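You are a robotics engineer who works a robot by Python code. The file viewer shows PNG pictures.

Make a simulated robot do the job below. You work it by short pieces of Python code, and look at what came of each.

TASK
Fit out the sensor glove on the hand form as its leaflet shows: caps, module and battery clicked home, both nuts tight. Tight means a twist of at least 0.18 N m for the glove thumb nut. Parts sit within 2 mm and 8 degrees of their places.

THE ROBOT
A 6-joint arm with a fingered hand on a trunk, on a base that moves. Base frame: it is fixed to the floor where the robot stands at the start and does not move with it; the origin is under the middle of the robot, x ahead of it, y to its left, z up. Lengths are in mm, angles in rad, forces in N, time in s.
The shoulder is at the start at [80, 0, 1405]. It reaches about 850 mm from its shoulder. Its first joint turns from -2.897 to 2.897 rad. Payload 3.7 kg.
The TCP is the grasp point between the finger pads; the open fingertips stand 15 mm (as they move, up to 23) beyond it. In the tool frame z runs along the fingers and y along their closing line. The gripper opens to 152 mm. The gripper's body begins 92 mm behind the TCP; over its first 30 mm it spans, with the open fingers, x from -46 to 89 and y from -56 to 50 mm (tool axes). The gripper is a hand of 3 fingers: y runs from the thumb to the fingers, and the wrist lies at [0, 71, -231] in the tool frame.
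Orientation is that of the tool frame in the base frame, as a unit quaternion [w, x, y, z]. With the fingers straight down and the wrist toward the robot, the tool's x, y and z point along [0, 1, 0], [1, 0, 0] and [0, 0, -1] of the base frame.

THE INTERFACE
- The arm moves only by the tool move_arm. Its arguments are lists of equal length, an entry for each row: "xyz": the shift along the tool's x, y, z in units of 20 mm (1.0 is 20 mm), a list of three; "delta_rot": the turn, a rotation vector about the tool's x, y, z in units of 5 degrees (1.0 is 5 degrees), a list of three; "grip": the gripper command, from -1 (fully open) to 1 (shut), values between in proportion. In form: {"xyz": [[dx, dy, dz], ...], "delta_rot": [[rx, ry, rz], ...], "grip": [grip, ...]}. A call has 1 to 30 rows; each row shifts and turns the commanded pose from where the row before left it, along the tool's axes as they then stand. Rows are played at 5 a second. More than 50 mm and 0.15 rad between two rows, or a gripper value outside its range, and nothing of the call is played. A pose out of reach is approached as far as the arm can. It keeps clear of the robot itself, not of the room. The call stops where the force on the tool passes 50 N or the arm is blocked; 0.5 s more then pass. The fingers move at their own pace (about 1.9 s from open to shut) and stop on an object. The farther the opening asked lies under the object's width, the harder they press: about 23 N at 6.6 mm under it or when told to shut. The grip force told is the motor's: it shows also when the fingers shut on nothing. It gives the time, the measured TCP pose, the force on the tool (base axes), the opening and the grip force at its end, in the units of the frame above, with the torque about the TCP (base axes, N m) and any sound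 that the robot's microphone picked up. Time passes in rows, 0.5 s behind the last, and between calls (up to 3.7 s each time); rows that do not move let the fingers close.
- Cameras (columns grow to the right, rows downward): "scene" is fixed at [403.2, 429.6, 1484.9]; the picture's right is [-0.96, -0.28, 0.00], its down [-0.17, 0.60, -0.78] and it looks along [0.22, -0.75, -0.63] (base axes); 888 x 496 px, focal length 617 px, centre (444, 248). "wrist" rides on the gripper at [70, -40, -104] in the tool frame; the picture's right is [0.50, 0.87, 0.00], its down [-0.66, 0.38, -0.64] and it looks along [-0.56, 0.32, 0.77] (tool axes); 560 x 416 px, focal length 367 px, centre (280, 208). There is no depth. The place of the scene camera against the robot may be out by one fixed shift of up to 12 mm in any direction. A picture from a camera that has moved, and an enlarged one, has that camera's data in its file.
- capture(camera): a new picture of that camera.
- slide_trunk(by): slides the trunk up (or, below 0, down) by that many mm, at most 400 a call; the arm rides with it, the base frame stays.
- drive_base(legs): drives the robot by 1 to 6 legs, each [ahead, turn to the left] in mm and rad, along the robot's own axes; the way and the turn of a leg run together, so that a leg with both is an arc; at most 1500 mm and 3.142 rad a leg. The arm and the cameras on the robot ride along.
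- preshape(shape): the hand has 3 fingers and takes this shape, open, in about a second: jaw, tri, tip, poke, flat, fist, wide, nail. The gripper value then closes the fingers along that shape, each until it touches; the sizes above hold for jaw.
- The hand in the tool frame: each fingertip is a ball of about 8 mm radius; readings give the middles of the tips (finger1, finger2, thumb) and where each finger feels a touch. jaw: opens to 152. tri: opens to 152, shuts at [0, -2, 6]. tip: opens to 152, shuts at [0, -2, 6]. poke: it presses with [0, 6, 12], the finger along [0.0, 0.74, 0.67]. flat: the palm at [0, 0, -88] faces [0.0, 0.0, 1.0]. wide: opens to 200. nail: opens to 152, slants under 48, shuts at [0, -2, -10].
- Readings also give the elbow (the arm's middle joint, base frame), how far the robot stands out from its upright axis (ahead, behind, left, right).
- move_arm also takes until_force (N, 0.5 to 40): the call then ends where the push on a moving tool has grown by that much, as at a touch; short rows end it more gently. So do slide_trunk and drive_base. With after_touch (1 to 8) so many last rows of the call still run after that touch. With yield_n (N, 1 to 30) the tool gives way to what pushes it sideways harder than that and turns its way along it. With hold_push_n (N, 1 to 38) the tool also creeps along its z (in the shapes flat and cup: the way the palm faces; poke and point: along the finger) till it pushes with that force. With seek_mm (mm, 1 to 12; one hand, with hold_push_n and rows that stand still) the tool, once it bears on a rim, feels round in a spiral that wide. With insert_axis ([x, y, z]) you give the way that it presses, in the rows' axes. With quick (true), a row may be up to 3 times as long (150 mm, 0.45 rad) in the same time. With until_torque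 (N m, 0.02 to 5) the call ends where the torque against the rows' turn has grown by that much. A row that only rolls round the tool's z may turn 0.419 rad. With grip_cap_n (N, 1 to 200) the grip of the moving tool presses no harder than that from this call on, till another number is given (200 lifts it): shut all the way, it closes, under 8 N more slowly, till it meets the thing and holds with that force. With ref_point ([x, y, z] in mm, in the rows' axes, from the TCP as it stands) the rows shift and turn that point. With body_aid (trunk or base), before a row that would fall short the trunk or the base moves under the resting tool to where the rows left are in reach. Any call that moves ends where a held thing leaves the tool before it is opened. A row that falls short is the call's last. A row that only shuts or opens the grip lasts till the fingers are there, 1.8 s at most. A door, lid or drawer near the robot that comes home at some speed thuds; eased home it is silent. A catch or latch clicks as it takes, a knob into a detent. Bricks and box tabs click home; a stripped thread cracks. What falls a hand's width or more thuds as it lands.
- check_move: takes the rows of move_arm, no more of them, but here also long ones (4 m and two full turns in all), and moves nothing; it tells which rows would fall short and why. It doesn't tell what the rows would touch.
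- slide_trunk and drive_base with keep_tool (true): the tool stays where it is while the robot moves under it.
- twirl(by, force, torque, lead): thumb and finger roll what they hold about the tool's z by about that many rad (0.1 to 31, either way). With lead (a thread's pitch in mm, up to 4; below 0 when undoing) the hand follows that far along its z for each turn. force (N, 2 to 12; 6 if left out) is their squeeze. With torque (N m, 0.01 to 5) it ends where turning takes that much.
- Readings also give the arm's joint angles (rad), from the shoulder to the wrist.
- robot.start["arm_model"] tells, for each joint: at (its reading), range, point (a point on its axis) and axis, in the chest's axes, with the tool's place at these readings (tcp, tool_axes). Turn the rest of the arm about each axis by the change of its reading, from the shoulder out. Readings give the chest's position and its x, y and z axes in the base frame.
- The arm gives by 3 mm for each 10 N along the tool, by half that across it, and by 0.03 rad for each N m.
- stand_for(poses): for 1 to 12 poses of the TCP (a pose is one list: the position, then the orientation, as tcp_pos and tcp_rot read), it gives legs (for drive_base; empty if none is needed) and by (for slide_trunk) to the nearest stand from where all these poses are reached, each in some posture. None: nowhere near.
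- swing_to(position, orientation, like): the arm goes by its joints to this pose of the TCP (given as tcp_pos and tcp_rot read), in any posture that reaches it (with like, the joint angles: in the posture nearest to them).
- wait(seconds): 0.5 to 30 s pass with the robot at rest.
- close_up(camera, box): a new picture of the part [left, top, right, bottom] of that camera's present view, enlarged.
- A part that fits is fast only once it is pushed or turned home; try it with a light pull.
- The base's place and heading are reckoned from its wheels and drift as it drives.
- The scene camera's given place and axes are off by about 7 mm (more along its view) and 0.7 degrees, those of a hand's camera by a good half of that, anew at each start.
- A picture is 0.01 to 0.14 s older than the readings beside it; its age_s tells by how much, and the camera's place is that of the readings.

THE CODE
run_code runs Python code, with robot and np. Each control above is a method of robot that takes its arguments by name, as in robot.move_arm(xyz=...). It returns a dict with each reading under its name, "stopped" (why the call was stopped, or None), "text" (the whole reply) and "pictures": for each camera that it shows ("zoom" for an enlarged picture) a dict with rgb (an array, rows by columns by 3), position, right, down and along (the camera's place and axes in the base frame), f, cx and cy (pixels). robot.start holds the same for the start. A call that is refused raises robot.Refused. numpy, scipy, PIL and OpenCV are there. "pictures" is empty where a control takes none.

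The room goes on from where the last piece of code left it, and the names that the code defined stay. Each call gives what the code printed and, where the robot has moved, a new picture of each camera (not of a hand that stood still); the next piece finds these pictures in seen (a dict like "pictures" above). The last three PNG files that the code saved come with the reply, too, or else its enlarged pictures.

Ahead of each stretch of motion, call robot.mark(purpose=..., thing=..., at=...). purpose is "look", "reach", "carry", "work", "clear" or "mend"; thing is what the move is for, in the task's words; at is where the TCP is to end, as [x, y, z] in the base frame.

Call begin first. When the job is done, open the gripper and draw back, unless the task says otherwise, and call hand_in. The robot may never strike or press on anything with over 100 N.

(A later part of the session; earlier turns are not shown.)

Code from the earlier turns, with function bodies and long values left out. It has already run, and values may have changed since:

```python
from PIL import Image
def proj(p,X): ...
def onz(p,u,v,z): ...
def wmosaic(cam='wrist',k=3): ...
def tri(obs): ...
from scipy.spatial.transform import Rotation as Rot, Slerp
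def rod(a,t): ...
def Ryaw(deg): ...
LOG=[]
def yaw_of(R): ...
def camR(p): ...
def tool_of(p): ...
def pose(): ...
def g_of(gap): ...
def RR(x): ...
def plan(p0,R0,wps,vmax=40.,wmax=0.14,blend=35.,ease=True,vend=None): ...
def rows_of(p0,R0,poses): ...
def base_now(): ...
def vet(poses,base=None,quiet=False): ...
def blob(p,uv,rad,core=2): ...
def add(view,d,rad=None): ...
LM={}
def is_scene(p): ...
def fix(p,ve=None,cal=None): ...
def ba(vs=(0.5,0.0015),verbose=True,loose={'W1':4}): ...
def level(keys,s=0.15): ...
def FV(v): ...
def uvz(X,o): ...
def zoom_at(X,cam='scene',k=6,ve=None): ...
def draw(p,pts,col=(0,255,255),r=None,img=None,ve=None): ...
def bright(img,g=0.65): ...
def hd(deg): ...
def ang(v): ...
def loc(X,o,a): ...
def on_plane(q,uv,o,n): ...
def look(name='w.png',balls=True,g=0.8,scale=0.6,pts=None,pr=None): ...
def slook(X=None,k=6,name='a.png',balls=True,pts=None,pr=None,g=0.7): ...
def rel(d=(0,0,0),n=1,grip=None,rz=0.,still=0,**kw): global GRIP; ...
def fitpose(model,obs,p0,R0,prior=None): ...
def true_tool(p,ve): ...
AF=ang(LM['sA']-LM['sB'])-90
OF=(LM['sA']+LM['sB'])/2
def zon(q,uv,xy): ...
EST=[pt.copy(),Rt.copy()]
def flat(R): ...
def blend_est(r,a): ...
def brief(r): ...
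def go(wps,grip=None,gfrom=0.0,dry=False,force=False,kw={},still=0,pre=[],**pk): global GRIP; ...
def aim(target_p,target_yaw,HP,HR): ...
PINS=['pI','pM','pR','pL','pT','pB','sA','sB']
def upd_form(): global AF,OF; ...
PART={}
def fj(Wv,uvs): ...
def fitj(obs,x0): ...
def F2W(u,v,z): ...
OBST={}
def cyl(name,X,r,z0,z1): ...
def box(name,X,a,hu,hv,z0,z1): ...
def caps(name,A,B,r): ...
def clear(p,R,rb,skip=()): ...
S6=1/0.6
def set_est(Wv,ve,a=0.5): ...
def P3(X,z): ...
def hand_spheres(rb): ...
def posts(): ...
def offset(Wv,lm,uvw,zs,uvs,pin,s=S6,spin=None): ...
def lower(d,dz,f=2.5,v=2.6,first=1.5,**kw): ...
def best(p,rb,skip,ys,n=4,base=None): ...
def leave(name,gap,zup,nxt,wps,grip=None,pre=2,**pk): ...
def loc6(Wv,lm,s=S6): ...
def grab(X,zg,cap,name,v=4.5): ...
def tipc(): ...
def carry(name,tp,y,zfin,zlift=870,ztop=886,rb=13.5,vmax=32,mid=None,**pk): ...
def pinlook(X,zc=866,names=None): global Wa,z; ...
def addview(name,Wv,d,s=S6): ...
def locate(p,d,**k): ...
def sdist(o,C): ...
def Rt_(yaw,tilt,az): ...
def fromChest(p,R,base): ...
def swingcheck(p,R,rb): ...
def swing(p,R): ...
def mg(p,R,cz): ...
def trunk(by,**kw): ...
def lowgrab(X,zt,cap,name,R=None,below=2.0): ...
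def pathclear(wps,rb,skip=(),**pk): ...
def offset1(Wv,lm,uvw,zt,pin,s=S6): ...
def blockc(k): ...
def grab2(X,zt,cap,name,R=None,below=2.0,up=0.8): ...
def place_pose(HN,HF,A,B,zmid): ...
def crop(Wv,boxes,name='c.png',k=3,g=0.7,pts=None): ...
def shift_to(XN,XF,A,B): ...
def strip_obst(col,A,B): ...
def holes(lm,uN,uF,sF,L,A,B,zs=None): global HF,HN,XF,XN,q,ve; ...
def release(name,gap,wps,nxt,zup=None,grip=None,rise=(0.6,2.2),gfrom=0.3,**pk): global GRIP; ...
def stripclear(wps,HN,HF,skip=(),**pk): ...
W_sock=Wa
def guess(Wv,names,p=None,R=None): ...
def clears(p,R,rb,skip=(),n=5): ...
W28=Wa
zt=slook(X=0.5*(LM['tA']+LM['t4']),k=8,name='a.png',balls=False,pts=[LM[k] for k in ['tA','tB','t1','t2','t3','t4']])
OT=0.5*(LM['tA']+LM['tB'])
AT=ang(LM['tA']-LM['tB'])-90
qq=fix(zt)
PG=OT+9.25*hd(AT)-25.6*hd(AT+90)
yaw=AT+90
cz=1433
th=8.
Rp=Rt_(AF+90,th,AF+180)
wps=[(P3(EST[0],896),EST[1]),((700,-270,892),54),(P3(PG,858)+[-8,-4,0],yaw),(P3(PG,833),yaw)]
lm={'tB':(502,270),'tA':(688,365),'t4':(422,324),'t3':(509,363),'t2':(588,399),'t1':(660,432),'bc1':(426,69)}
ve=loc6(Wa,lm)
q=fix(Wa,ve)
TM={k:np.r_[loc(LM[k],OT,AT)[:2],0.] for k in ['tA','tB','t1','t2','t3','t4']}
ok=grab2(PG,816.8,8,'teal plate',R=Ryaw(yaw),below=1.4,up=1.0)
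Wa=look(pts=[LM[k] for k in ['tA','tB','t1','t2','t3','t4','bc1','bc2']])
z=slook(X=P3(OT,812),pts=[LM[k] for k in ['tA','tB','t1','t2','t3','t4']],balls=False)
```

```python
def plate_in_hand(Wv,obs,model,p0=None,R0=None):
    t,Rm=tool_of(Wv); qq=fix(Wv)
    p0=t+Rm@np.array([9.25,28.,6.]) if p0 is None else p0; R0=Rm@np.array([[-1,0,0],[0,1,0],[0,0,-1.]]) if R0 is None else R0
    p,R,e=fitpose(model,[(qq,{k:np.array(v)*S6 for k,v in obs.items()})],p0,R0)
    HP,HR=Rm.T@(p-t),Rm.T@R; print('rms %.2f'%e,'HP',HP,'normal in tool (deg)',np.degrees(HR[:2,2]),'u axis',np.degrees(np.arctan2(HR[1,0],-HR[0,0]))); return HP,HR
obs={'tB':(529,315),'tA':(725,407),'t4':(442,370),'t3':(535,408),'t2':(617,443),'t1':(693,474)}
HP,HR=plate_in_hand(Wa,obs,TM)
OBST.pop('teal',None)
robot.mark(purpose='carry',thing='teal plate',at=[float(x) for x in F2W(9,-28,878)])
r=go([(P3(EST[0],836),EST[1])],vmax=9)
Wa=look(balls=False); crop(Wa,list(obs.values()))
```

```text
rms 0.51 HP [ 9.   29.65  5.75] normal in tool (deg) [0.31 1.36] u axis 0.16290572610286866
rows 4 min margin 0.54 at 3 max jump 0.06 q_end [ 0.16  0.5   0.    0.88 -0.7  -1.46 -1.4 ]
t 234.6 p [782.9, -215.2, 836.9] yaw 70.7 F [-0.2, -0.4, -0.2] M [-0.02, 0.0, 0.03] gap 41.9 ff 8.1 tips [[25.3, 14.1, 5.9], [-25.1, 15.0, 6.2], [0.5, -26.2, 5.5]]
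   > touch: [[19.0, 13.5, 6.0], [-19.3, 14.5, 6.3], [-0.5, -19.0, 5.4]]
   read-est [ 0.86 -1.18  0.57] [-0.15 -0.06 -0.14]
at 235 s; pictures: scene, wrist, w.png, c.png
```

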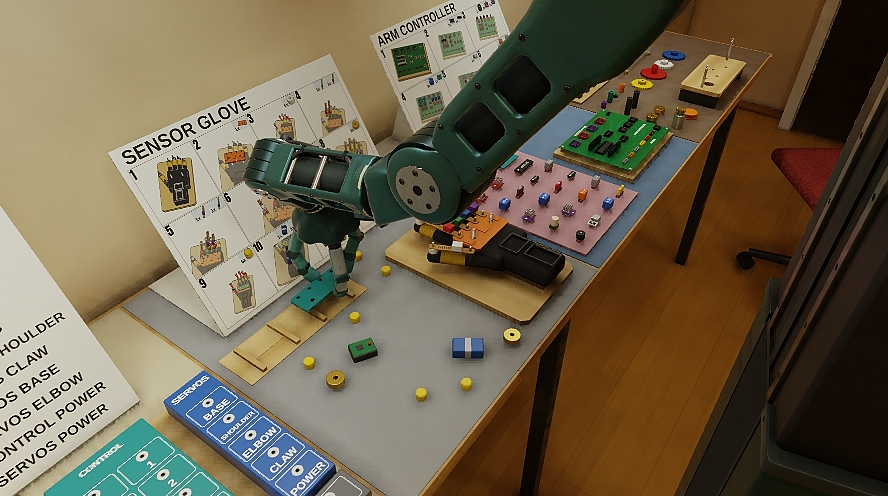

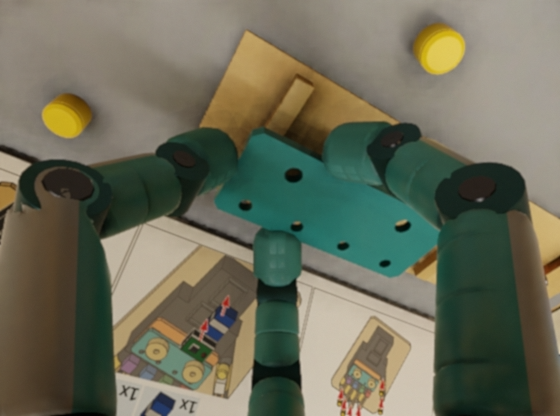

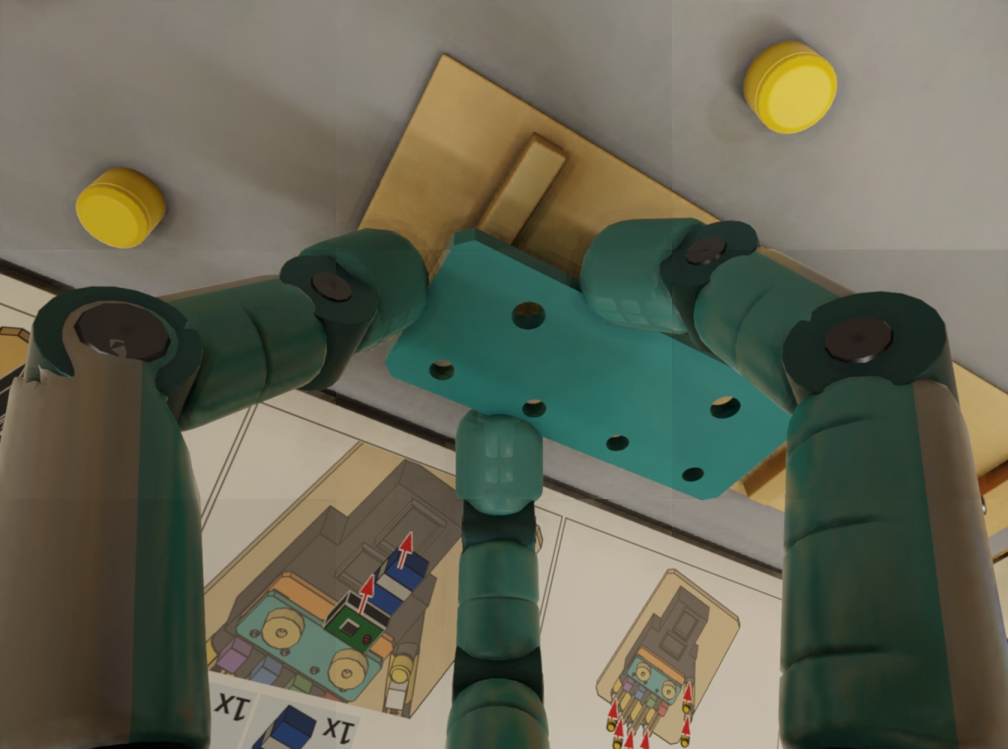

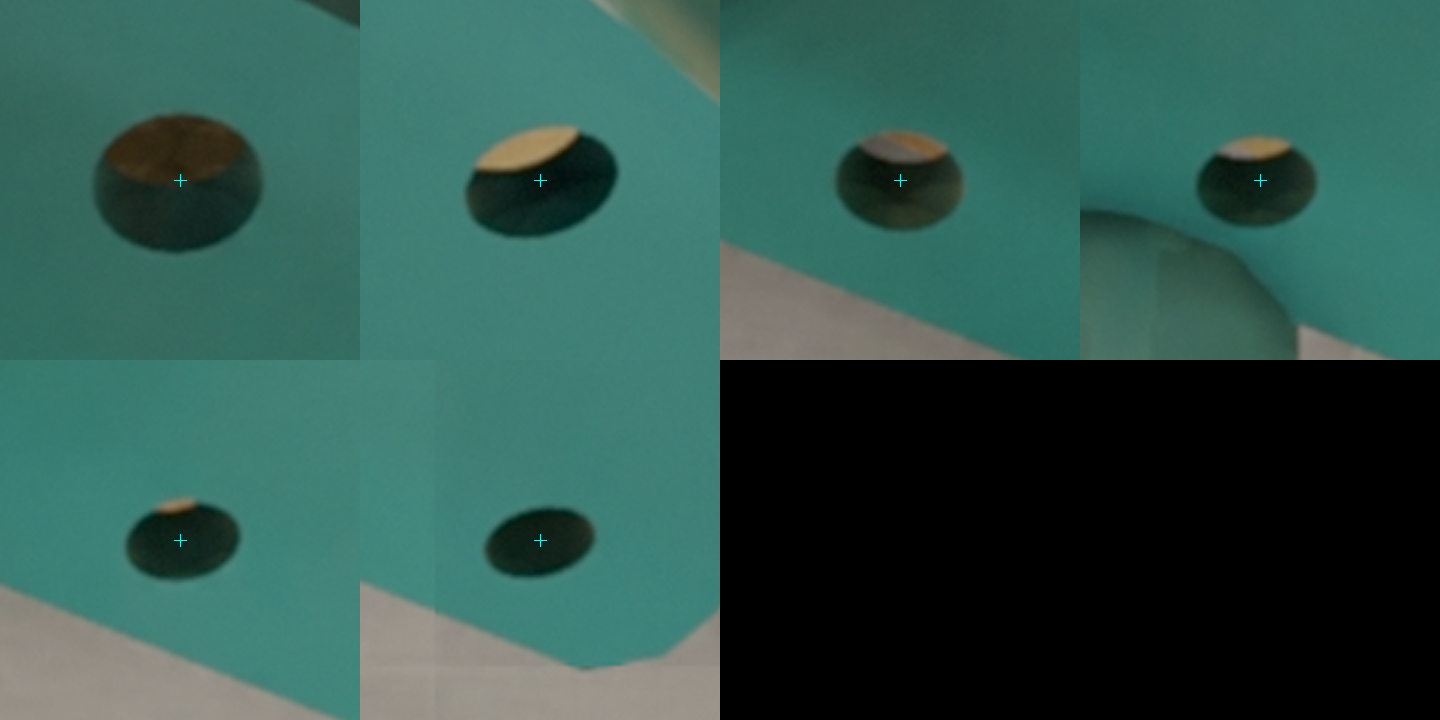

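```python
obs={'tB':(528.6,315.6),'tA':(725.4,407.4),'t4':(442,370.4),'t3':(534.4,408.4),'t2':(617.6,443.2),'t1':(693,474.4)}
HP,HR=plate_in_hand(Wa,obs,TM)
HR=Rot.from_rotvec(0.5*Rot.from_matrix(HR@np.diag([-1,1,-1.]).T).as_rotvec()).as_matrix()@np.diag([-1,1,-1.])
def teal_pose(zb,th,du=0.15):
    """tool pose: underside of the stud holes' midpoint at height zb, nose up by th"""
    Rp=rod(hd(AF+90),-np.radians(th))@Rot.from_euler('z',AF,degrees=True).as_matrix()
    o=F2W(du,0,zb)+5*Rp[:,2]; R=Rp@HR.T; return o-R@HP,R,o,Rp
tp,Rp_,_,Rpl=teal_pose(872.8+4,8); print(tp,Rpl[:,0],yaw_of(Rp_))
for zb in (876.8,870,868,867,866): print(zb,clears(*teal_pose(zb,8)[:2],[29,29,26.3],n=4))
Rm=Rot.from_rotvec(0.5*Rot.from_matrix(Rp_@EST[1].T).as_rotvec()).as_matrix()@EST[1]
wps=[((778,-220,862),EST[1]),((715,-290,903),Rm),(P3(tp,903)+[18,20,0],Rp_),(P3(tp,897),Rp_),(tp,Rp_)]
def plateclear(wps,skip=(),**pk):
    P=plan(EST[0],EST[1],wps,**{**pk,'vmax':4,'wmax':0.014,'ease':False})
    pts=np.array([[u,v,-5] for u in np.linspace(-10.5,29,6) for v in np.linspace(-48,48,13)])@HR.T+HP; out=[]
    for i,(p,R) in enumerate(P):
        C=pts@R.T+p; dd={k:float(sdist(o,C).min()) for k,o in OBST.items() if k not in skip}; k=min(dd,key=dd.get); out.append((round(dd[k],1),k,i))
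    return out
pc=pathclear(wps,[29,29,26.3],blend=25); o=plateclear(wps,blend=25); print(pc,min(o[:-4]),o[::6])
if pc[0]>2 and min(o[:-4])[0]>6:
    r=go(wps,vmax=28,blend=25)
    pinlook(OF,names=PINS+['q1','q2','q3','q4'])
```

```text
rms 0.35 HP [ 9.01 29.59  5.53] normal in tool (deg) [0.06 1.3 ] u axis 0.27319216594146145
[ 579.64 -401.91  888.13] [ 0.94 -0.33  0.14] 70.78008018044534
876.8 [('block_blue', 8.4), ('sB', 10.8), ('oplate', 12.4), ('block_purple', 14.1)]
870 [('block_blue', 1.6), ('oplate', 5.6), ('block_purple', 9.4), ('sB', 9.9)]
868 [('block_blue', -0.4), ('oplate', 3.6), ('palm', 8.3), ('block_purple', 8.3)]
867 [('block_blue', -1.4), ('oplate', 2.6), ('palm', 7.3), ('op2', 7.8)]
866 [('block_blue', -2.4), ('oplate', 1.6), ('palm', 6.3), ('op2', 7.1)]
(8.4, 'block_blue', 78) (13.9, 'sB', 74) [(43.5, 'c1', 0), (53.2, 'c1', 6), (56.2, 'c6', 12), (59.1, 'c6', 18), (61.9, 'spT', 24), (49.9, 'spT', 30), (38.8, 'pT', 36), (30.5, 'pT', 42), (23.2, 'block_red', 48), (22.7, 'block_red', 54), (23.5, 'block_white', 60), (17.7, 'sA', 66), (14.8, 'sB', 72), (3.7, 'sB', 78)]
rows 14 min margin 0.44 at 3 max jump 0.13 q_end [ 0.89  0.17  0.    1.58 -0.48 -1.24 -2.15]
t 238.0 p [581.8, -401.9, 888.2] yaw 70.3 F [-1.1, -0.4, 0.9] M [0.01, -0.03, -0.02] gap 41.5 ff 7.3 tips [[24.1, 14.0, 6.2], [-24.5, 15.6, 4.9], [0.5, -26.2, 5.5]]
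   > touch: [[19.6, 13.4, 6.2], [-19.5, 15.1, 5.7], [0.2, -18.6, 4.4]]
   read-est [ 2.09 -0.48  0.74] [ 0.   -0.11 -0.5 ]
at 238 s; pictures: scene, wrist, w.png, a.png
```

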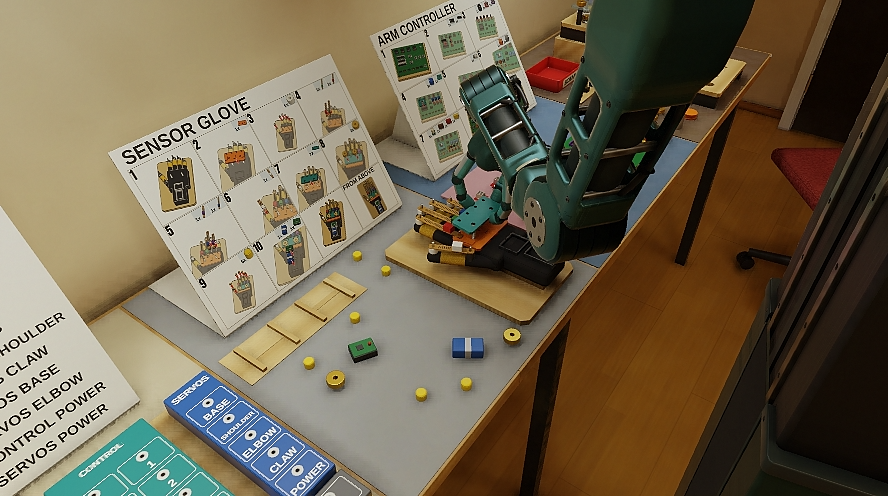

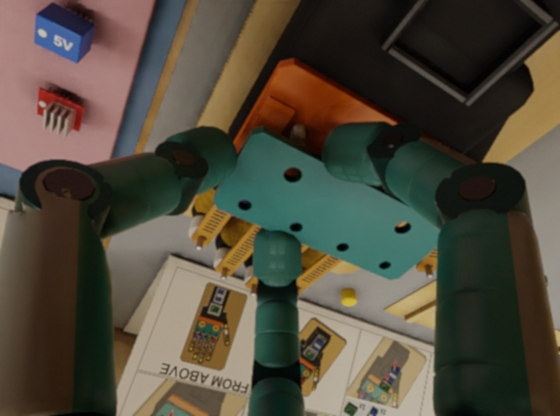

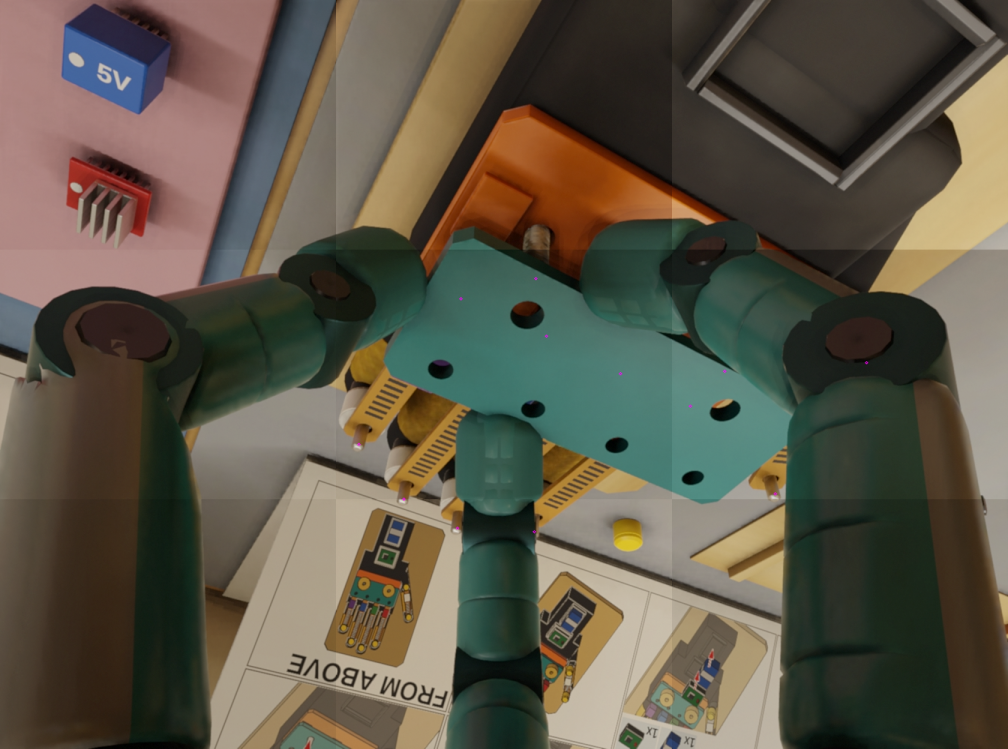

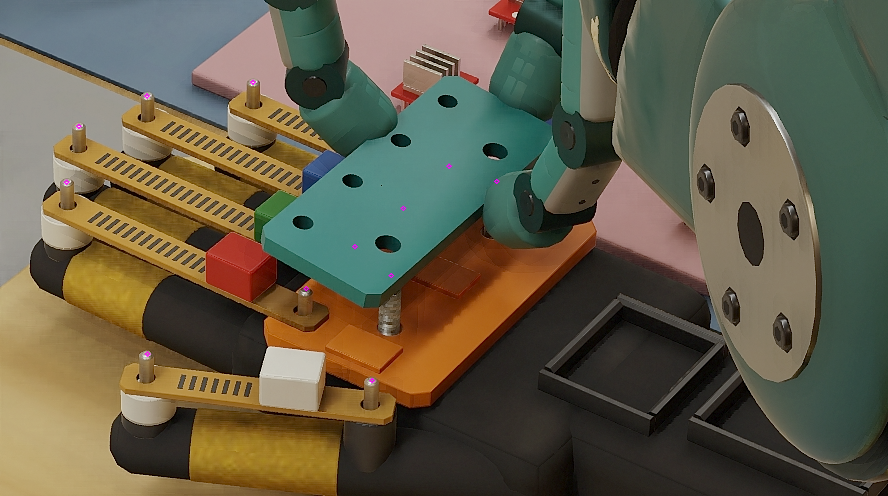

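```python
W30=Wa; Z30=z
lm={'pL':(358,447),'pR':(402,500),'pM':(456,530),'pT':(776,496)}
obs={'tB':(527,315),'tA':(725,409),'t4':(441,369),'t3':(533,409),'t2':(616,445),'t1':(692,477)}
crop(Wa,list(lm.values())+list(obs.values())+[(688,87),(841,189)])
z2=slook(X=F2W(8,0,878),k=10,name='b.png',balls=False,pts=[LM[k] for k in ['sA','sB','q1','pB']])
```

```text
at 238 s; pictures: c.png, b.png
```

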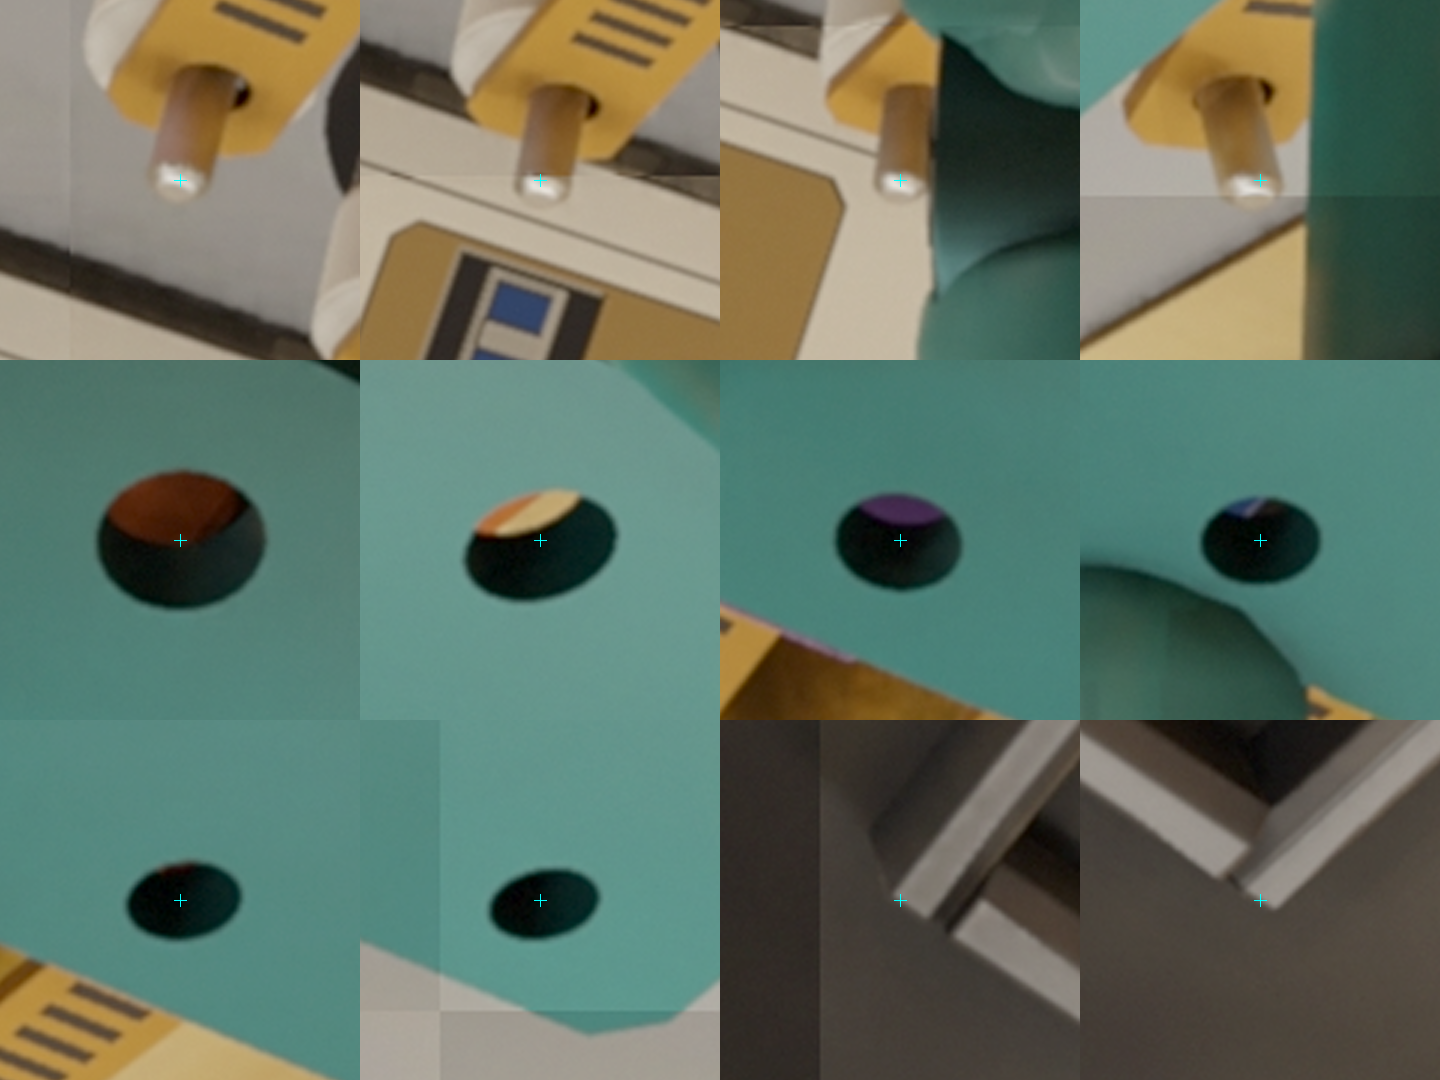

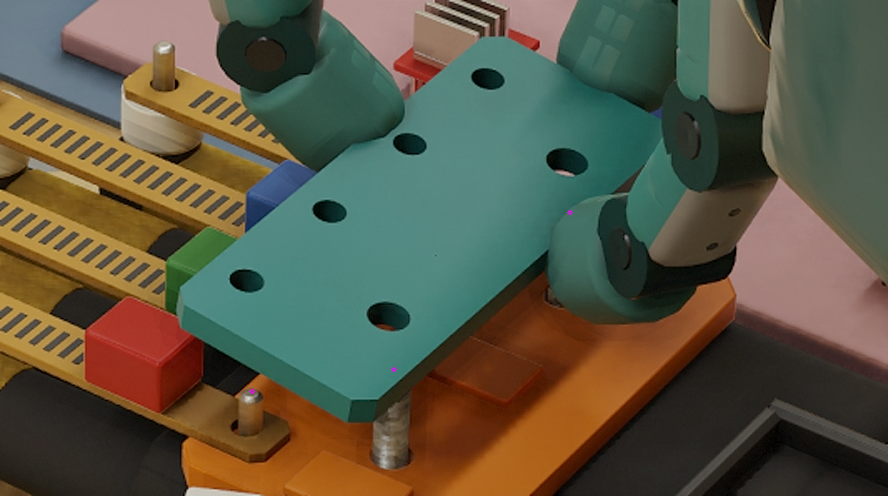

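```python
crop(W28,[(51,111),(256,88)],name='c.png'); a=np.array(Image.open('c.png'))
crop(W_sock,[(682,464),(559,507),(720,533),(608,567),(712,541),(622,567),(748,621),(675,641)],name='c.png'); b=np.array(Image.open('c.png'))
crop(W30,[(1004,42),(527,104)],name='c.png'); c_=np.array(Image.open('c.png'))
Image.fromarray(np.vstack([np.hstack([a,c_]),b])).save('c.png')
zs_=slook(X=F2W(-62,0,856),k=12,name='a.png',balls=False)
```

```text
at 238 s; pictures: c.png, a.png
```

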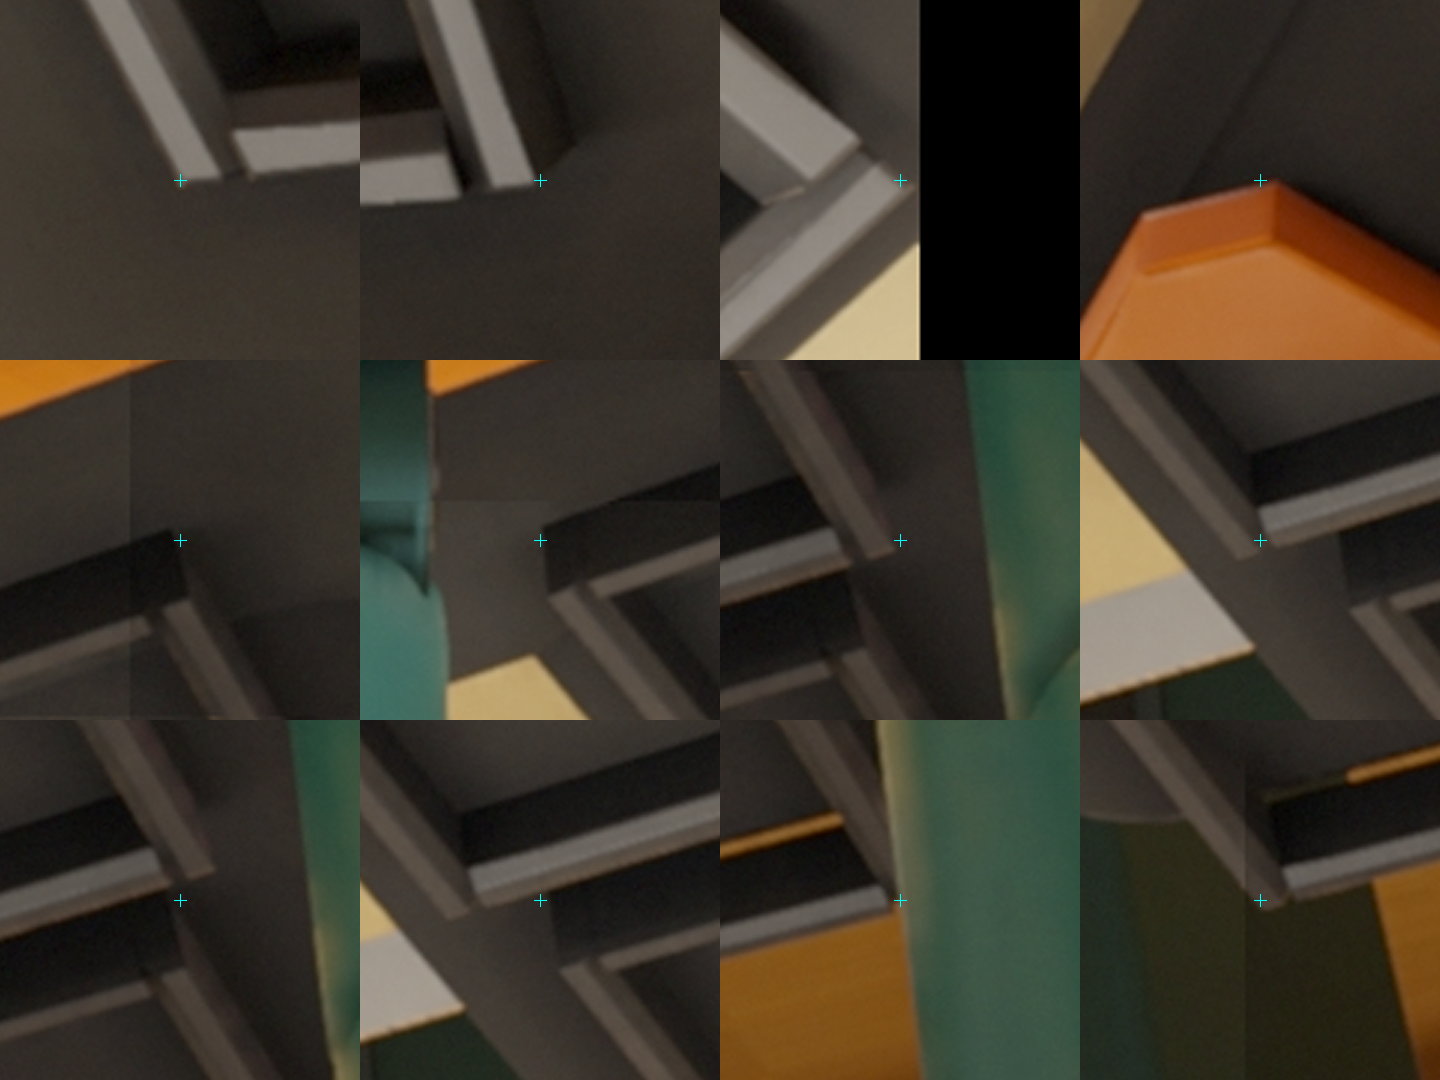

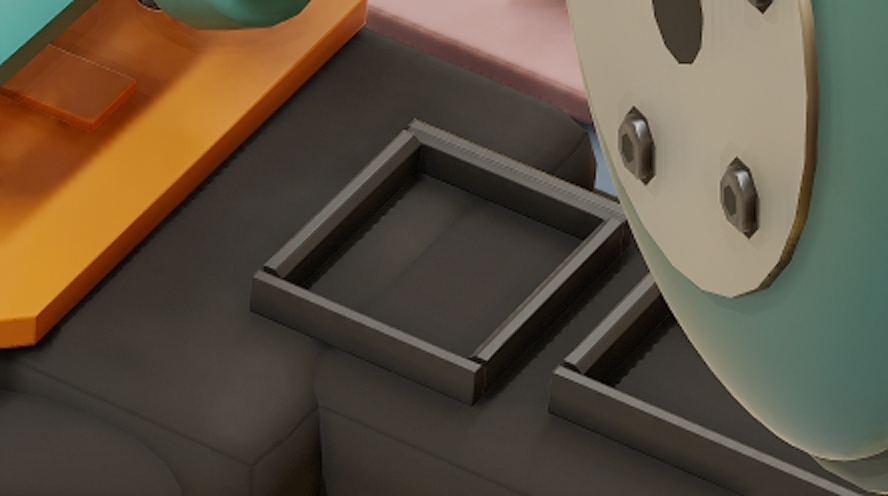

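```python
s6=lambda uv: np.array(uv)*S6
def located(Wv,lm):
    v,e=locate(Wv,{k:s6(x) for k,x in lm.items()}); return fix(Wv,v)
q28=located(W28,{'sB':(95.8,337),'pR':(309.2,580.4),'pM':(382.4,588.2),'pI':(444.6,561),'t3':(927.8,489),'t2':(988,485.2)})
q27=located(W_sock,{'pM':(204.2,48),'pI':(170,176.2),'pL':(516.4,51.6),'q1':(405,424),'pB':(412.4,528),'sB':(658.4,414.6)})
qs=fix(zs_)
for k,o in {'K1':[(q28,s6((51.2,111.4))),(q27,s6((683.6,476.2))),(qs,(415,119))],'K2':[(q28,s6((255.2,88.6))),(q27,s6((561,518.6))),(qs,(253,276))],
            'K3':[(q27,s6((604.2,570.8))),(qs,(474,369))],'J2':[(q27,s6((626.2,580.8))),(qs,(553,371))]}.items():
    X,e=tri(o); LM[k]=X; print(k,X,loc(X,OF,AF),np.round(e,2))
zr=np.mean([LM['K1'][2],LM['K2'][2]])
for k,uv in {'K4':(719.2,534.8),'J1':(712.8,554.6),'J3':(676,642.8)}.items():
    LM[k]=onz(q27,*s6(uv),zr); print(k,loc(LM[k],OF,AF))
lm={'pL':(358,447),'pR':(402.2,501),'pM':(456.2,530.8),'pT':(774,497.6),'K1':(686.6,86.4),'K2':(844,190.6),'K3':(1006.6,43.8)}
ve=loc6(Wa,lm); pt,Rt=true_tool(Wa,ve); q=fix(Wa,ve)
obs={'tB':(527.2,315),'tA':(725.2,410),'t4':(440.8,369.4),'t3':(533.2,409.2),'t2':(616.8,445.2),'t1':(692.8,477.8)}
sobs={'tA':(388,316),'tB':(567,162),'t1':(246.5,280),'t2':(330,211),'t3':(409.5,144),'t4':(488,78.5)}
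def teal_meas(obs,sobs,zz):
    p,R,e=fitpose(TM,[(q,{k:s6(v) for k,v in obs.items()}),(fix(zz),{k:np.array(v) for k,v in sobs.items()})],F2W(0,0,880),Rot.from_euler('z',AF,degrees=True).as_matrix())
    print('rms %.2f'%e,'nose up %.1f roll %.1f heading %.2f'%(np.degrees(R[2,0]),np.degrees(R[2,1]),ang(R[:,1])-90-AF))
    for k,s in (('tA','sA'),('tB','sB')): print(k,'bottom centre',loc(p+R@(TM[k]-[0,0,5]),OF,AF),'stud',loc(LM[s],OF,AF))
    return p,R
pp,RP=teal_meas(obs,sobs,z2); HP,HR=Rt.T@(pp-pt),Rt.T@RP; print(HP,np.degrees(HR[:2,2]))
```

```text
K1 [ 532.94 -376.57  857.28] [-44.85 -21.08 857.28] [0.1  0.1  0.04]
K2 [ 546.83 -336.21  857.34] [-44.98  21.6  857.34] [0.17 0.26 0.13]
K3 [ 514.22 -325.03  857.69] [-79.47  21.45 857.69] [0.34 0.34]
J2 [ 504.11 -326.6   858.39] [-88.5   16.65 858.39] [0.18 0.18]
K4 [-79.85 -21.39 857.31]
J1 [-90.03 -15.85 857.31]
J3 [-143.37   17.13  857.31]
locate worst px 0.9
tool [ 581.27 -402.7   888.92] yaw 70.37 [ 7.77 -2.18] | est was [-0.79  0.59 -0.49] 70.58 [ 7.75 -2.02]
rms 0.47 nose up 8.2 roll 0.5 heading -0.14
tA bottom centre [  2.41  26.7  878.  ] stud [ -0.    26.86 872.92]
tB bottom centre [  2.28 -27.34 877.55] stud [ -0.   -26.86 873.01]
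[ 8.82 29.4   5.3 ] [0.2  0.04]
at 238 s; pictures: none, as the robot has not moved
```

```python
d=(-2.2*hd(AF)+0.3*hd(AF+90))[:2]; Rz=Rot.from_euler('z',0.14,degrees=True).as_matrix()
r=go([(EST[0]+P3(d,-3.6),Rz@EST[1])],vmax=3,ease=False,kw=dict(until_force=2.5))
Wa=wmosaic(); names=['pL','pR','pM','pT','K1','K2']
g=guess(Wa,names); print(g)
crop(Wa,list(g.values())+[(527,315),(725,410)])
z2=slook(X=F2W(8,0,875),k=10,name='b.png',balls=False,pts=[LM[k] for k in ['sA','sB','q1','pB']])
```

```text
rows 2 min margin 0.77 at 0 max jump 0.01 q_end [ 0.89  0.17  0.    1.57 -0.48 -1.23 -2.14]
t 238.9 p [578.6, -402.3, 884.8] yaw 70.4 F [0.4, -0.1, -1.3] M [-0.02, -0.03, 0.03] gap 41.6 ff 7.8 tips [[24.1, 14.0, 6.2], [-24.5, 15.6, 4.9], [0.5, -26.2, 5.5]]
   > touch: [[18.6, 13.7, 6.5], [-20.6, 15.7, 4.6], [-0.5, -18.7, 5.0]]
   read-est [-1.38 -0.84 -0.15] [ 0.08  0.13 -0.15]
{'pL': (351, 460), 'pR': (396, 513), 'pM': (450, 542), 'pT': (769, 510), 'K1': (680, 105), 'K2': (839, 209)}
at 239 s; pictures: scene, wrist, c.png, b.png
```

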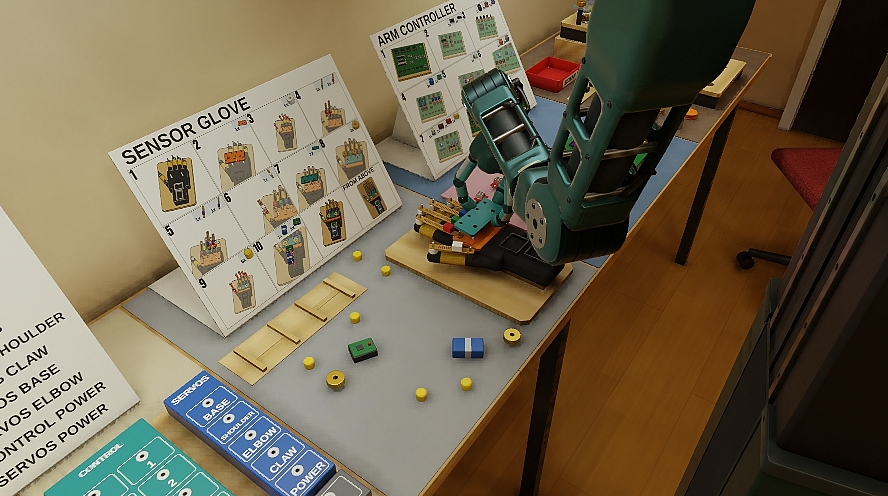

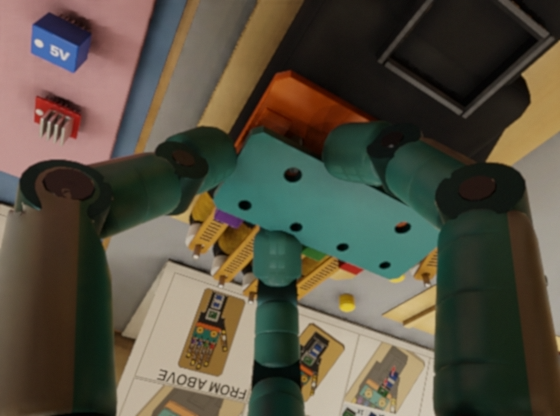

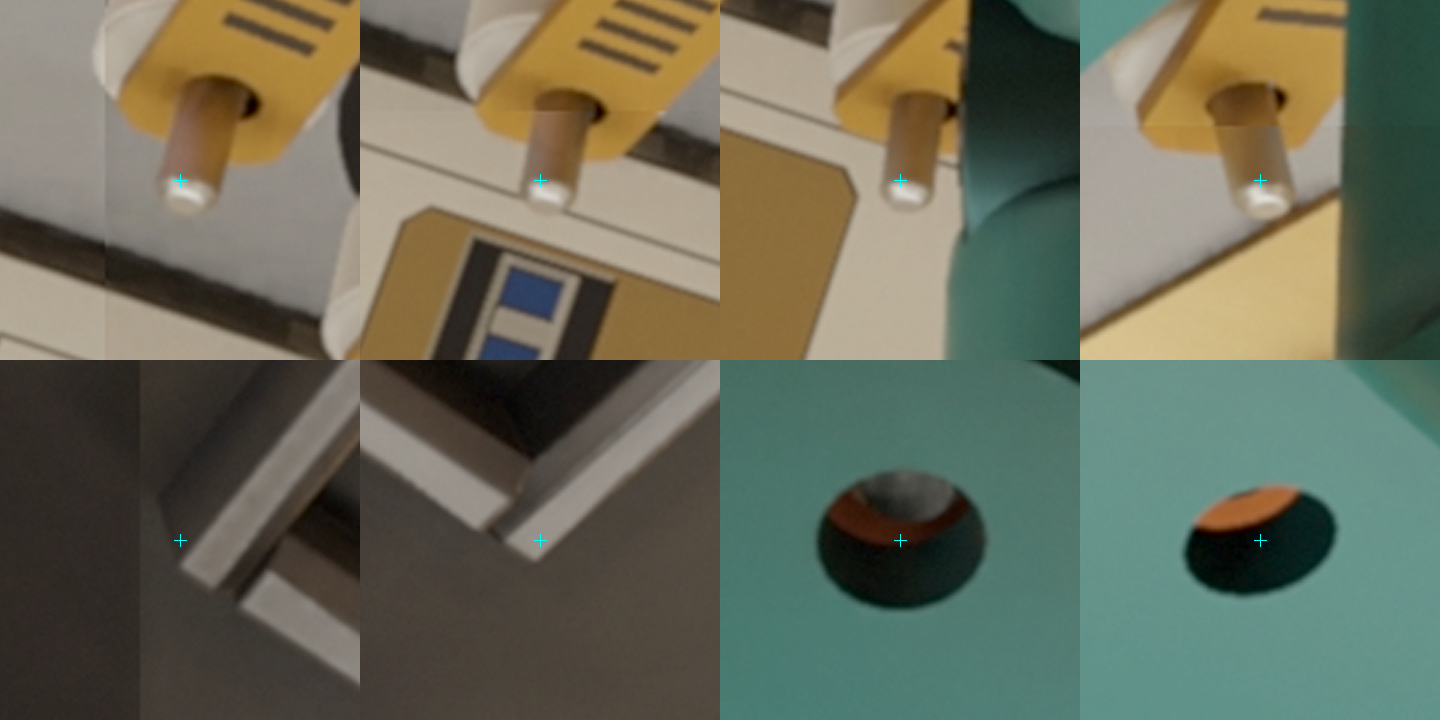

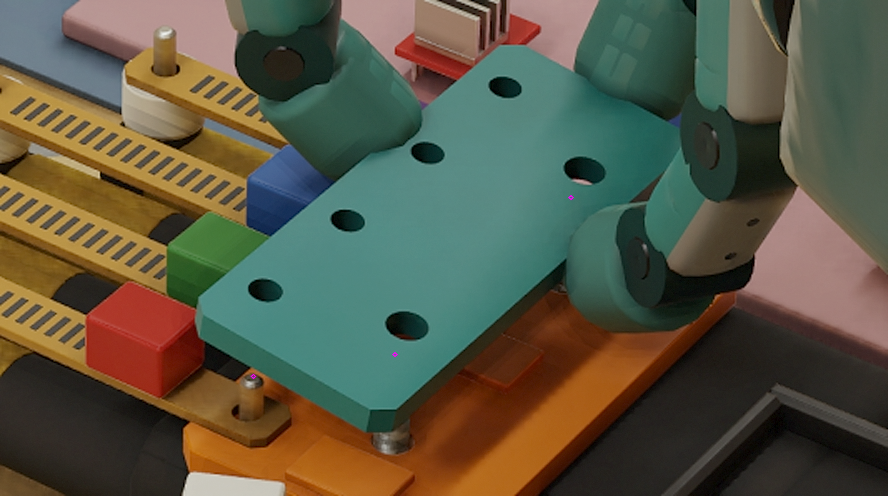

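```python
lm={'pL':(352.6,463),'pR':(398,515.8),'pM':(451.4,544.8),'pT':(770.6,514),'K1':(680,110.6),'K2':(838.4,213.2)}
ve=loc6(Wa,lm); pt,Rt=true_tool(Wa,ve); q=fix(Wa,ve)
obs={'tB':(527.2,315),'tA':(725.2,410.2),'t4':(440.8,369.4),'t3':(533.2,409.2),'t2':(616.8,445.2),'t1':(692.8,477.8)}
sobs={'tA':(407,326),'tB':(585,171),'t1':(265,290),'t2':(348,220.5),'t3':(428,153),'t4':(505.5,87)}
pp,RP=teal_meas(obs,sobs,z2); HP,HR=Rt.T@(pp-pt),Rt.T@RP; print(HP,np.degrees(HR[:2,2]))
print(proj(q,LM['sB'])/S6)
```

```text
locate worst px 0.9
tool [ 578.18 -402.11  885.13] yaw 70.44 [ 7.6  -2.26] | est was [0.97 0.34 0.17] 70.60 [ 7.75 -2.08]
rms 0.54 nose up 8.2 roll 0.3 heading -0.12
tA bottom centre [ -0.83  26.19 874.12] stud [ -0.    26.86 872.92]
tB bottom centre [ -0.94 -27.86 873.8 ] stud [ -0.   -26.86 873.01]
[ 8.88 29.39  5.27] [0.26 0.04]
[528.6  303.64]
at 239 s; pictures: none, as the robot has not moved
```

```python
d=(0.95*hd(AF)+0.8*hd(AF+90))[:2]; p=EST[0]+P3(d,0); R1=EST[1]
r=go([(p-[0,0,0.4],R1),(p-[0,0,5.6],R1)],vmax=1.6,ease=False,blend=0.2,kw=dict(until_force=1.8))
Wa=look(balls=False); z2=slook(X=F2W(8,0,872),k=10,name='b.png',balls=False,pts=[LM[k] for k in ['sA','sB','q1','pB']])
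```

```text
rows 5 min margin 0.78 at 0 max jump 0.00 q_end [ 0.88  0.17  0.    1.55 -0.49 -1.21 -2.12]
t 240.5 p [579.5, -401.9, 880.6] yaw 70.4 F [-0.2, 0.6, -0.3] M [0.0, 0.02, 0.02] gap 41.4 ff 7.7 tips [[24.1, 14.0, 6.2], [-25.0, 15.6, 5.7], [0.5, -26.2, 5.5]]
   > touch: [[19.1, 13.7, 6.3], [-20.6, 14.8, 6.1], [0.4, -19.0, 4.3]]
   > stopped in row 5: the force on the tool changed by as much as was asked; the commanded pose now lies on the row's line, as far along as the tool got
   read-est [ 0.12 -0.33  0.  ] [ 0.07  0.01 -0.08]
at 240 s; pictures: scene, wrist, w.png, b.png
```

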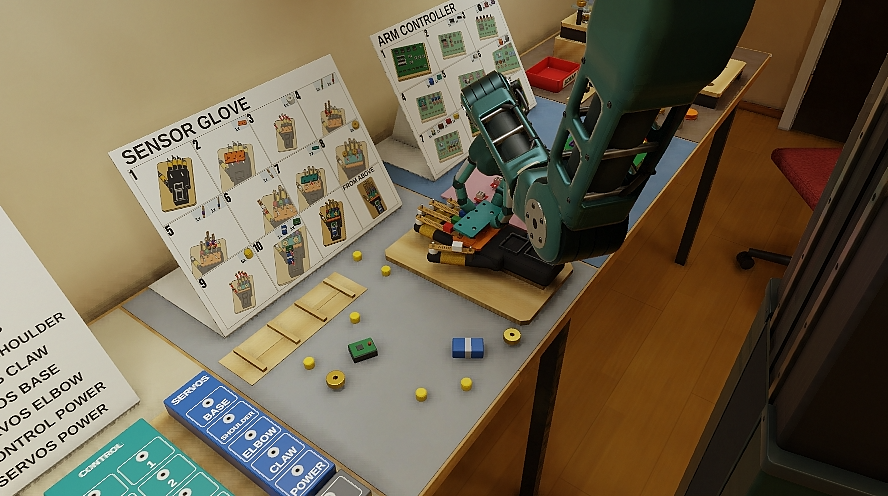

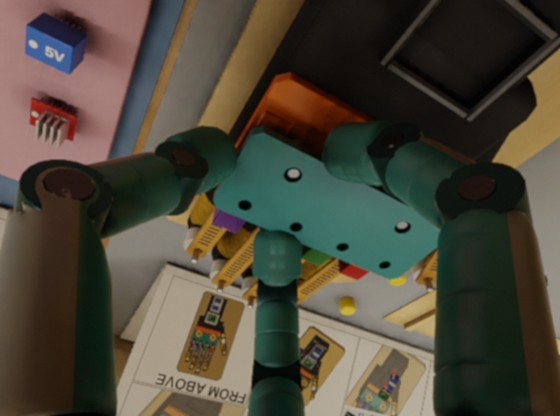

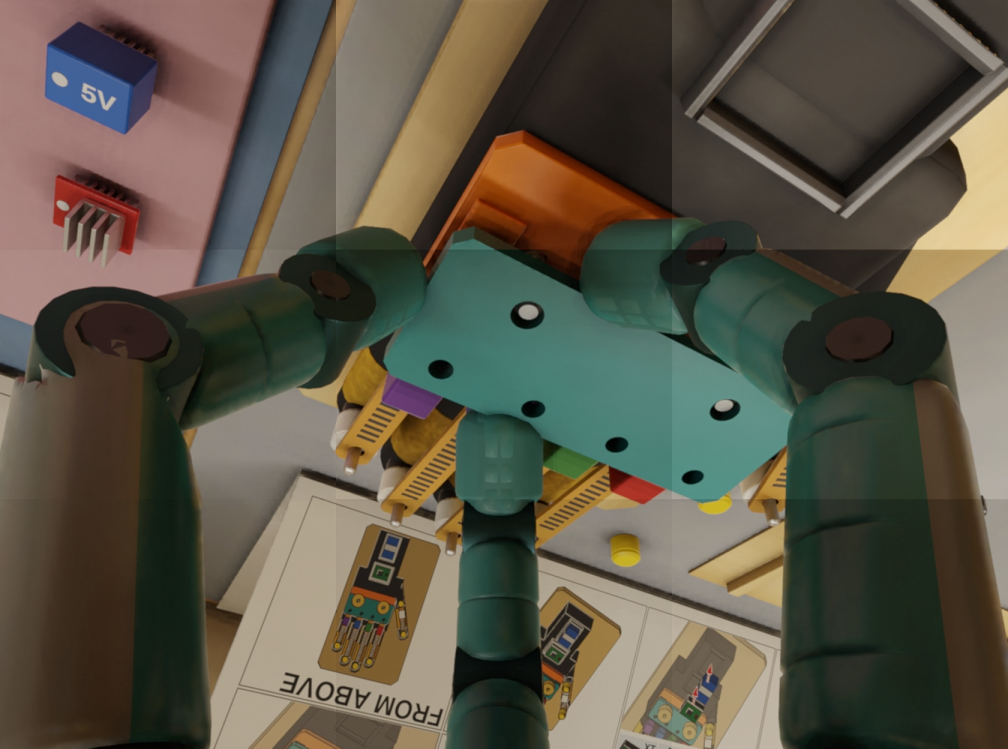

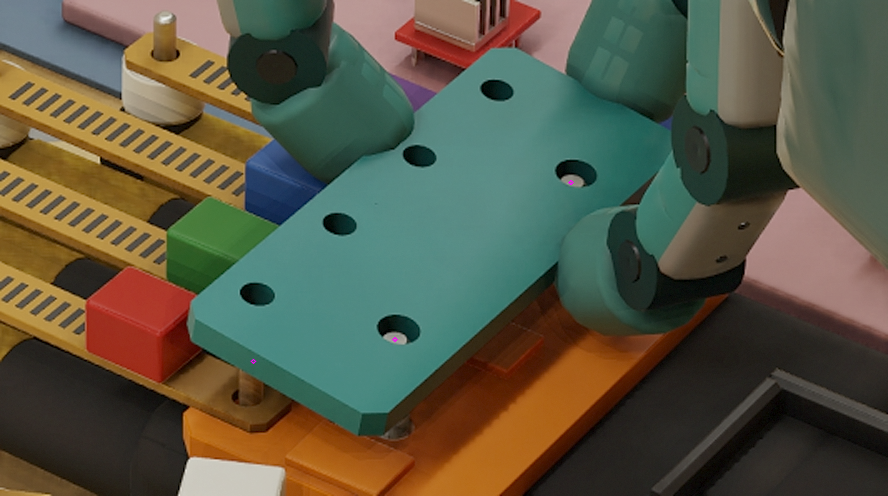

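```python
robot.mark(purpose='clear',thing='teal plate',at=[float(EST[0][0]),float(EST[0][1]),905.])
r=rel(grip=g_of(52),n=1)
Wa=look(balls=False); z2=slook(X=F2W(8,0,865),k=10,name='b.png',balls=False,pts=[LM[k] for k in ['sA','sB','q1','q2','q3','q4']])
```

```text
t 241.8 p [579.6, -400.4, 881.4] yaw 70.4 F [0.4, 1.3, 0.3] M [0.0, -0.01, -0.01] gap 52.0 ff 0.0 tips [[28.9, 17.3, 5.3], [-30.8, 18.1, 6.0], [0.1, -32.4, 4.9]]
   > mean force: [-0.1, 0.01, 0.28]
   > touch: [-, [-27.3, 21.7, 14.5], -]
at 242 s; pictures: scene, wrist, w.png, b.png
```

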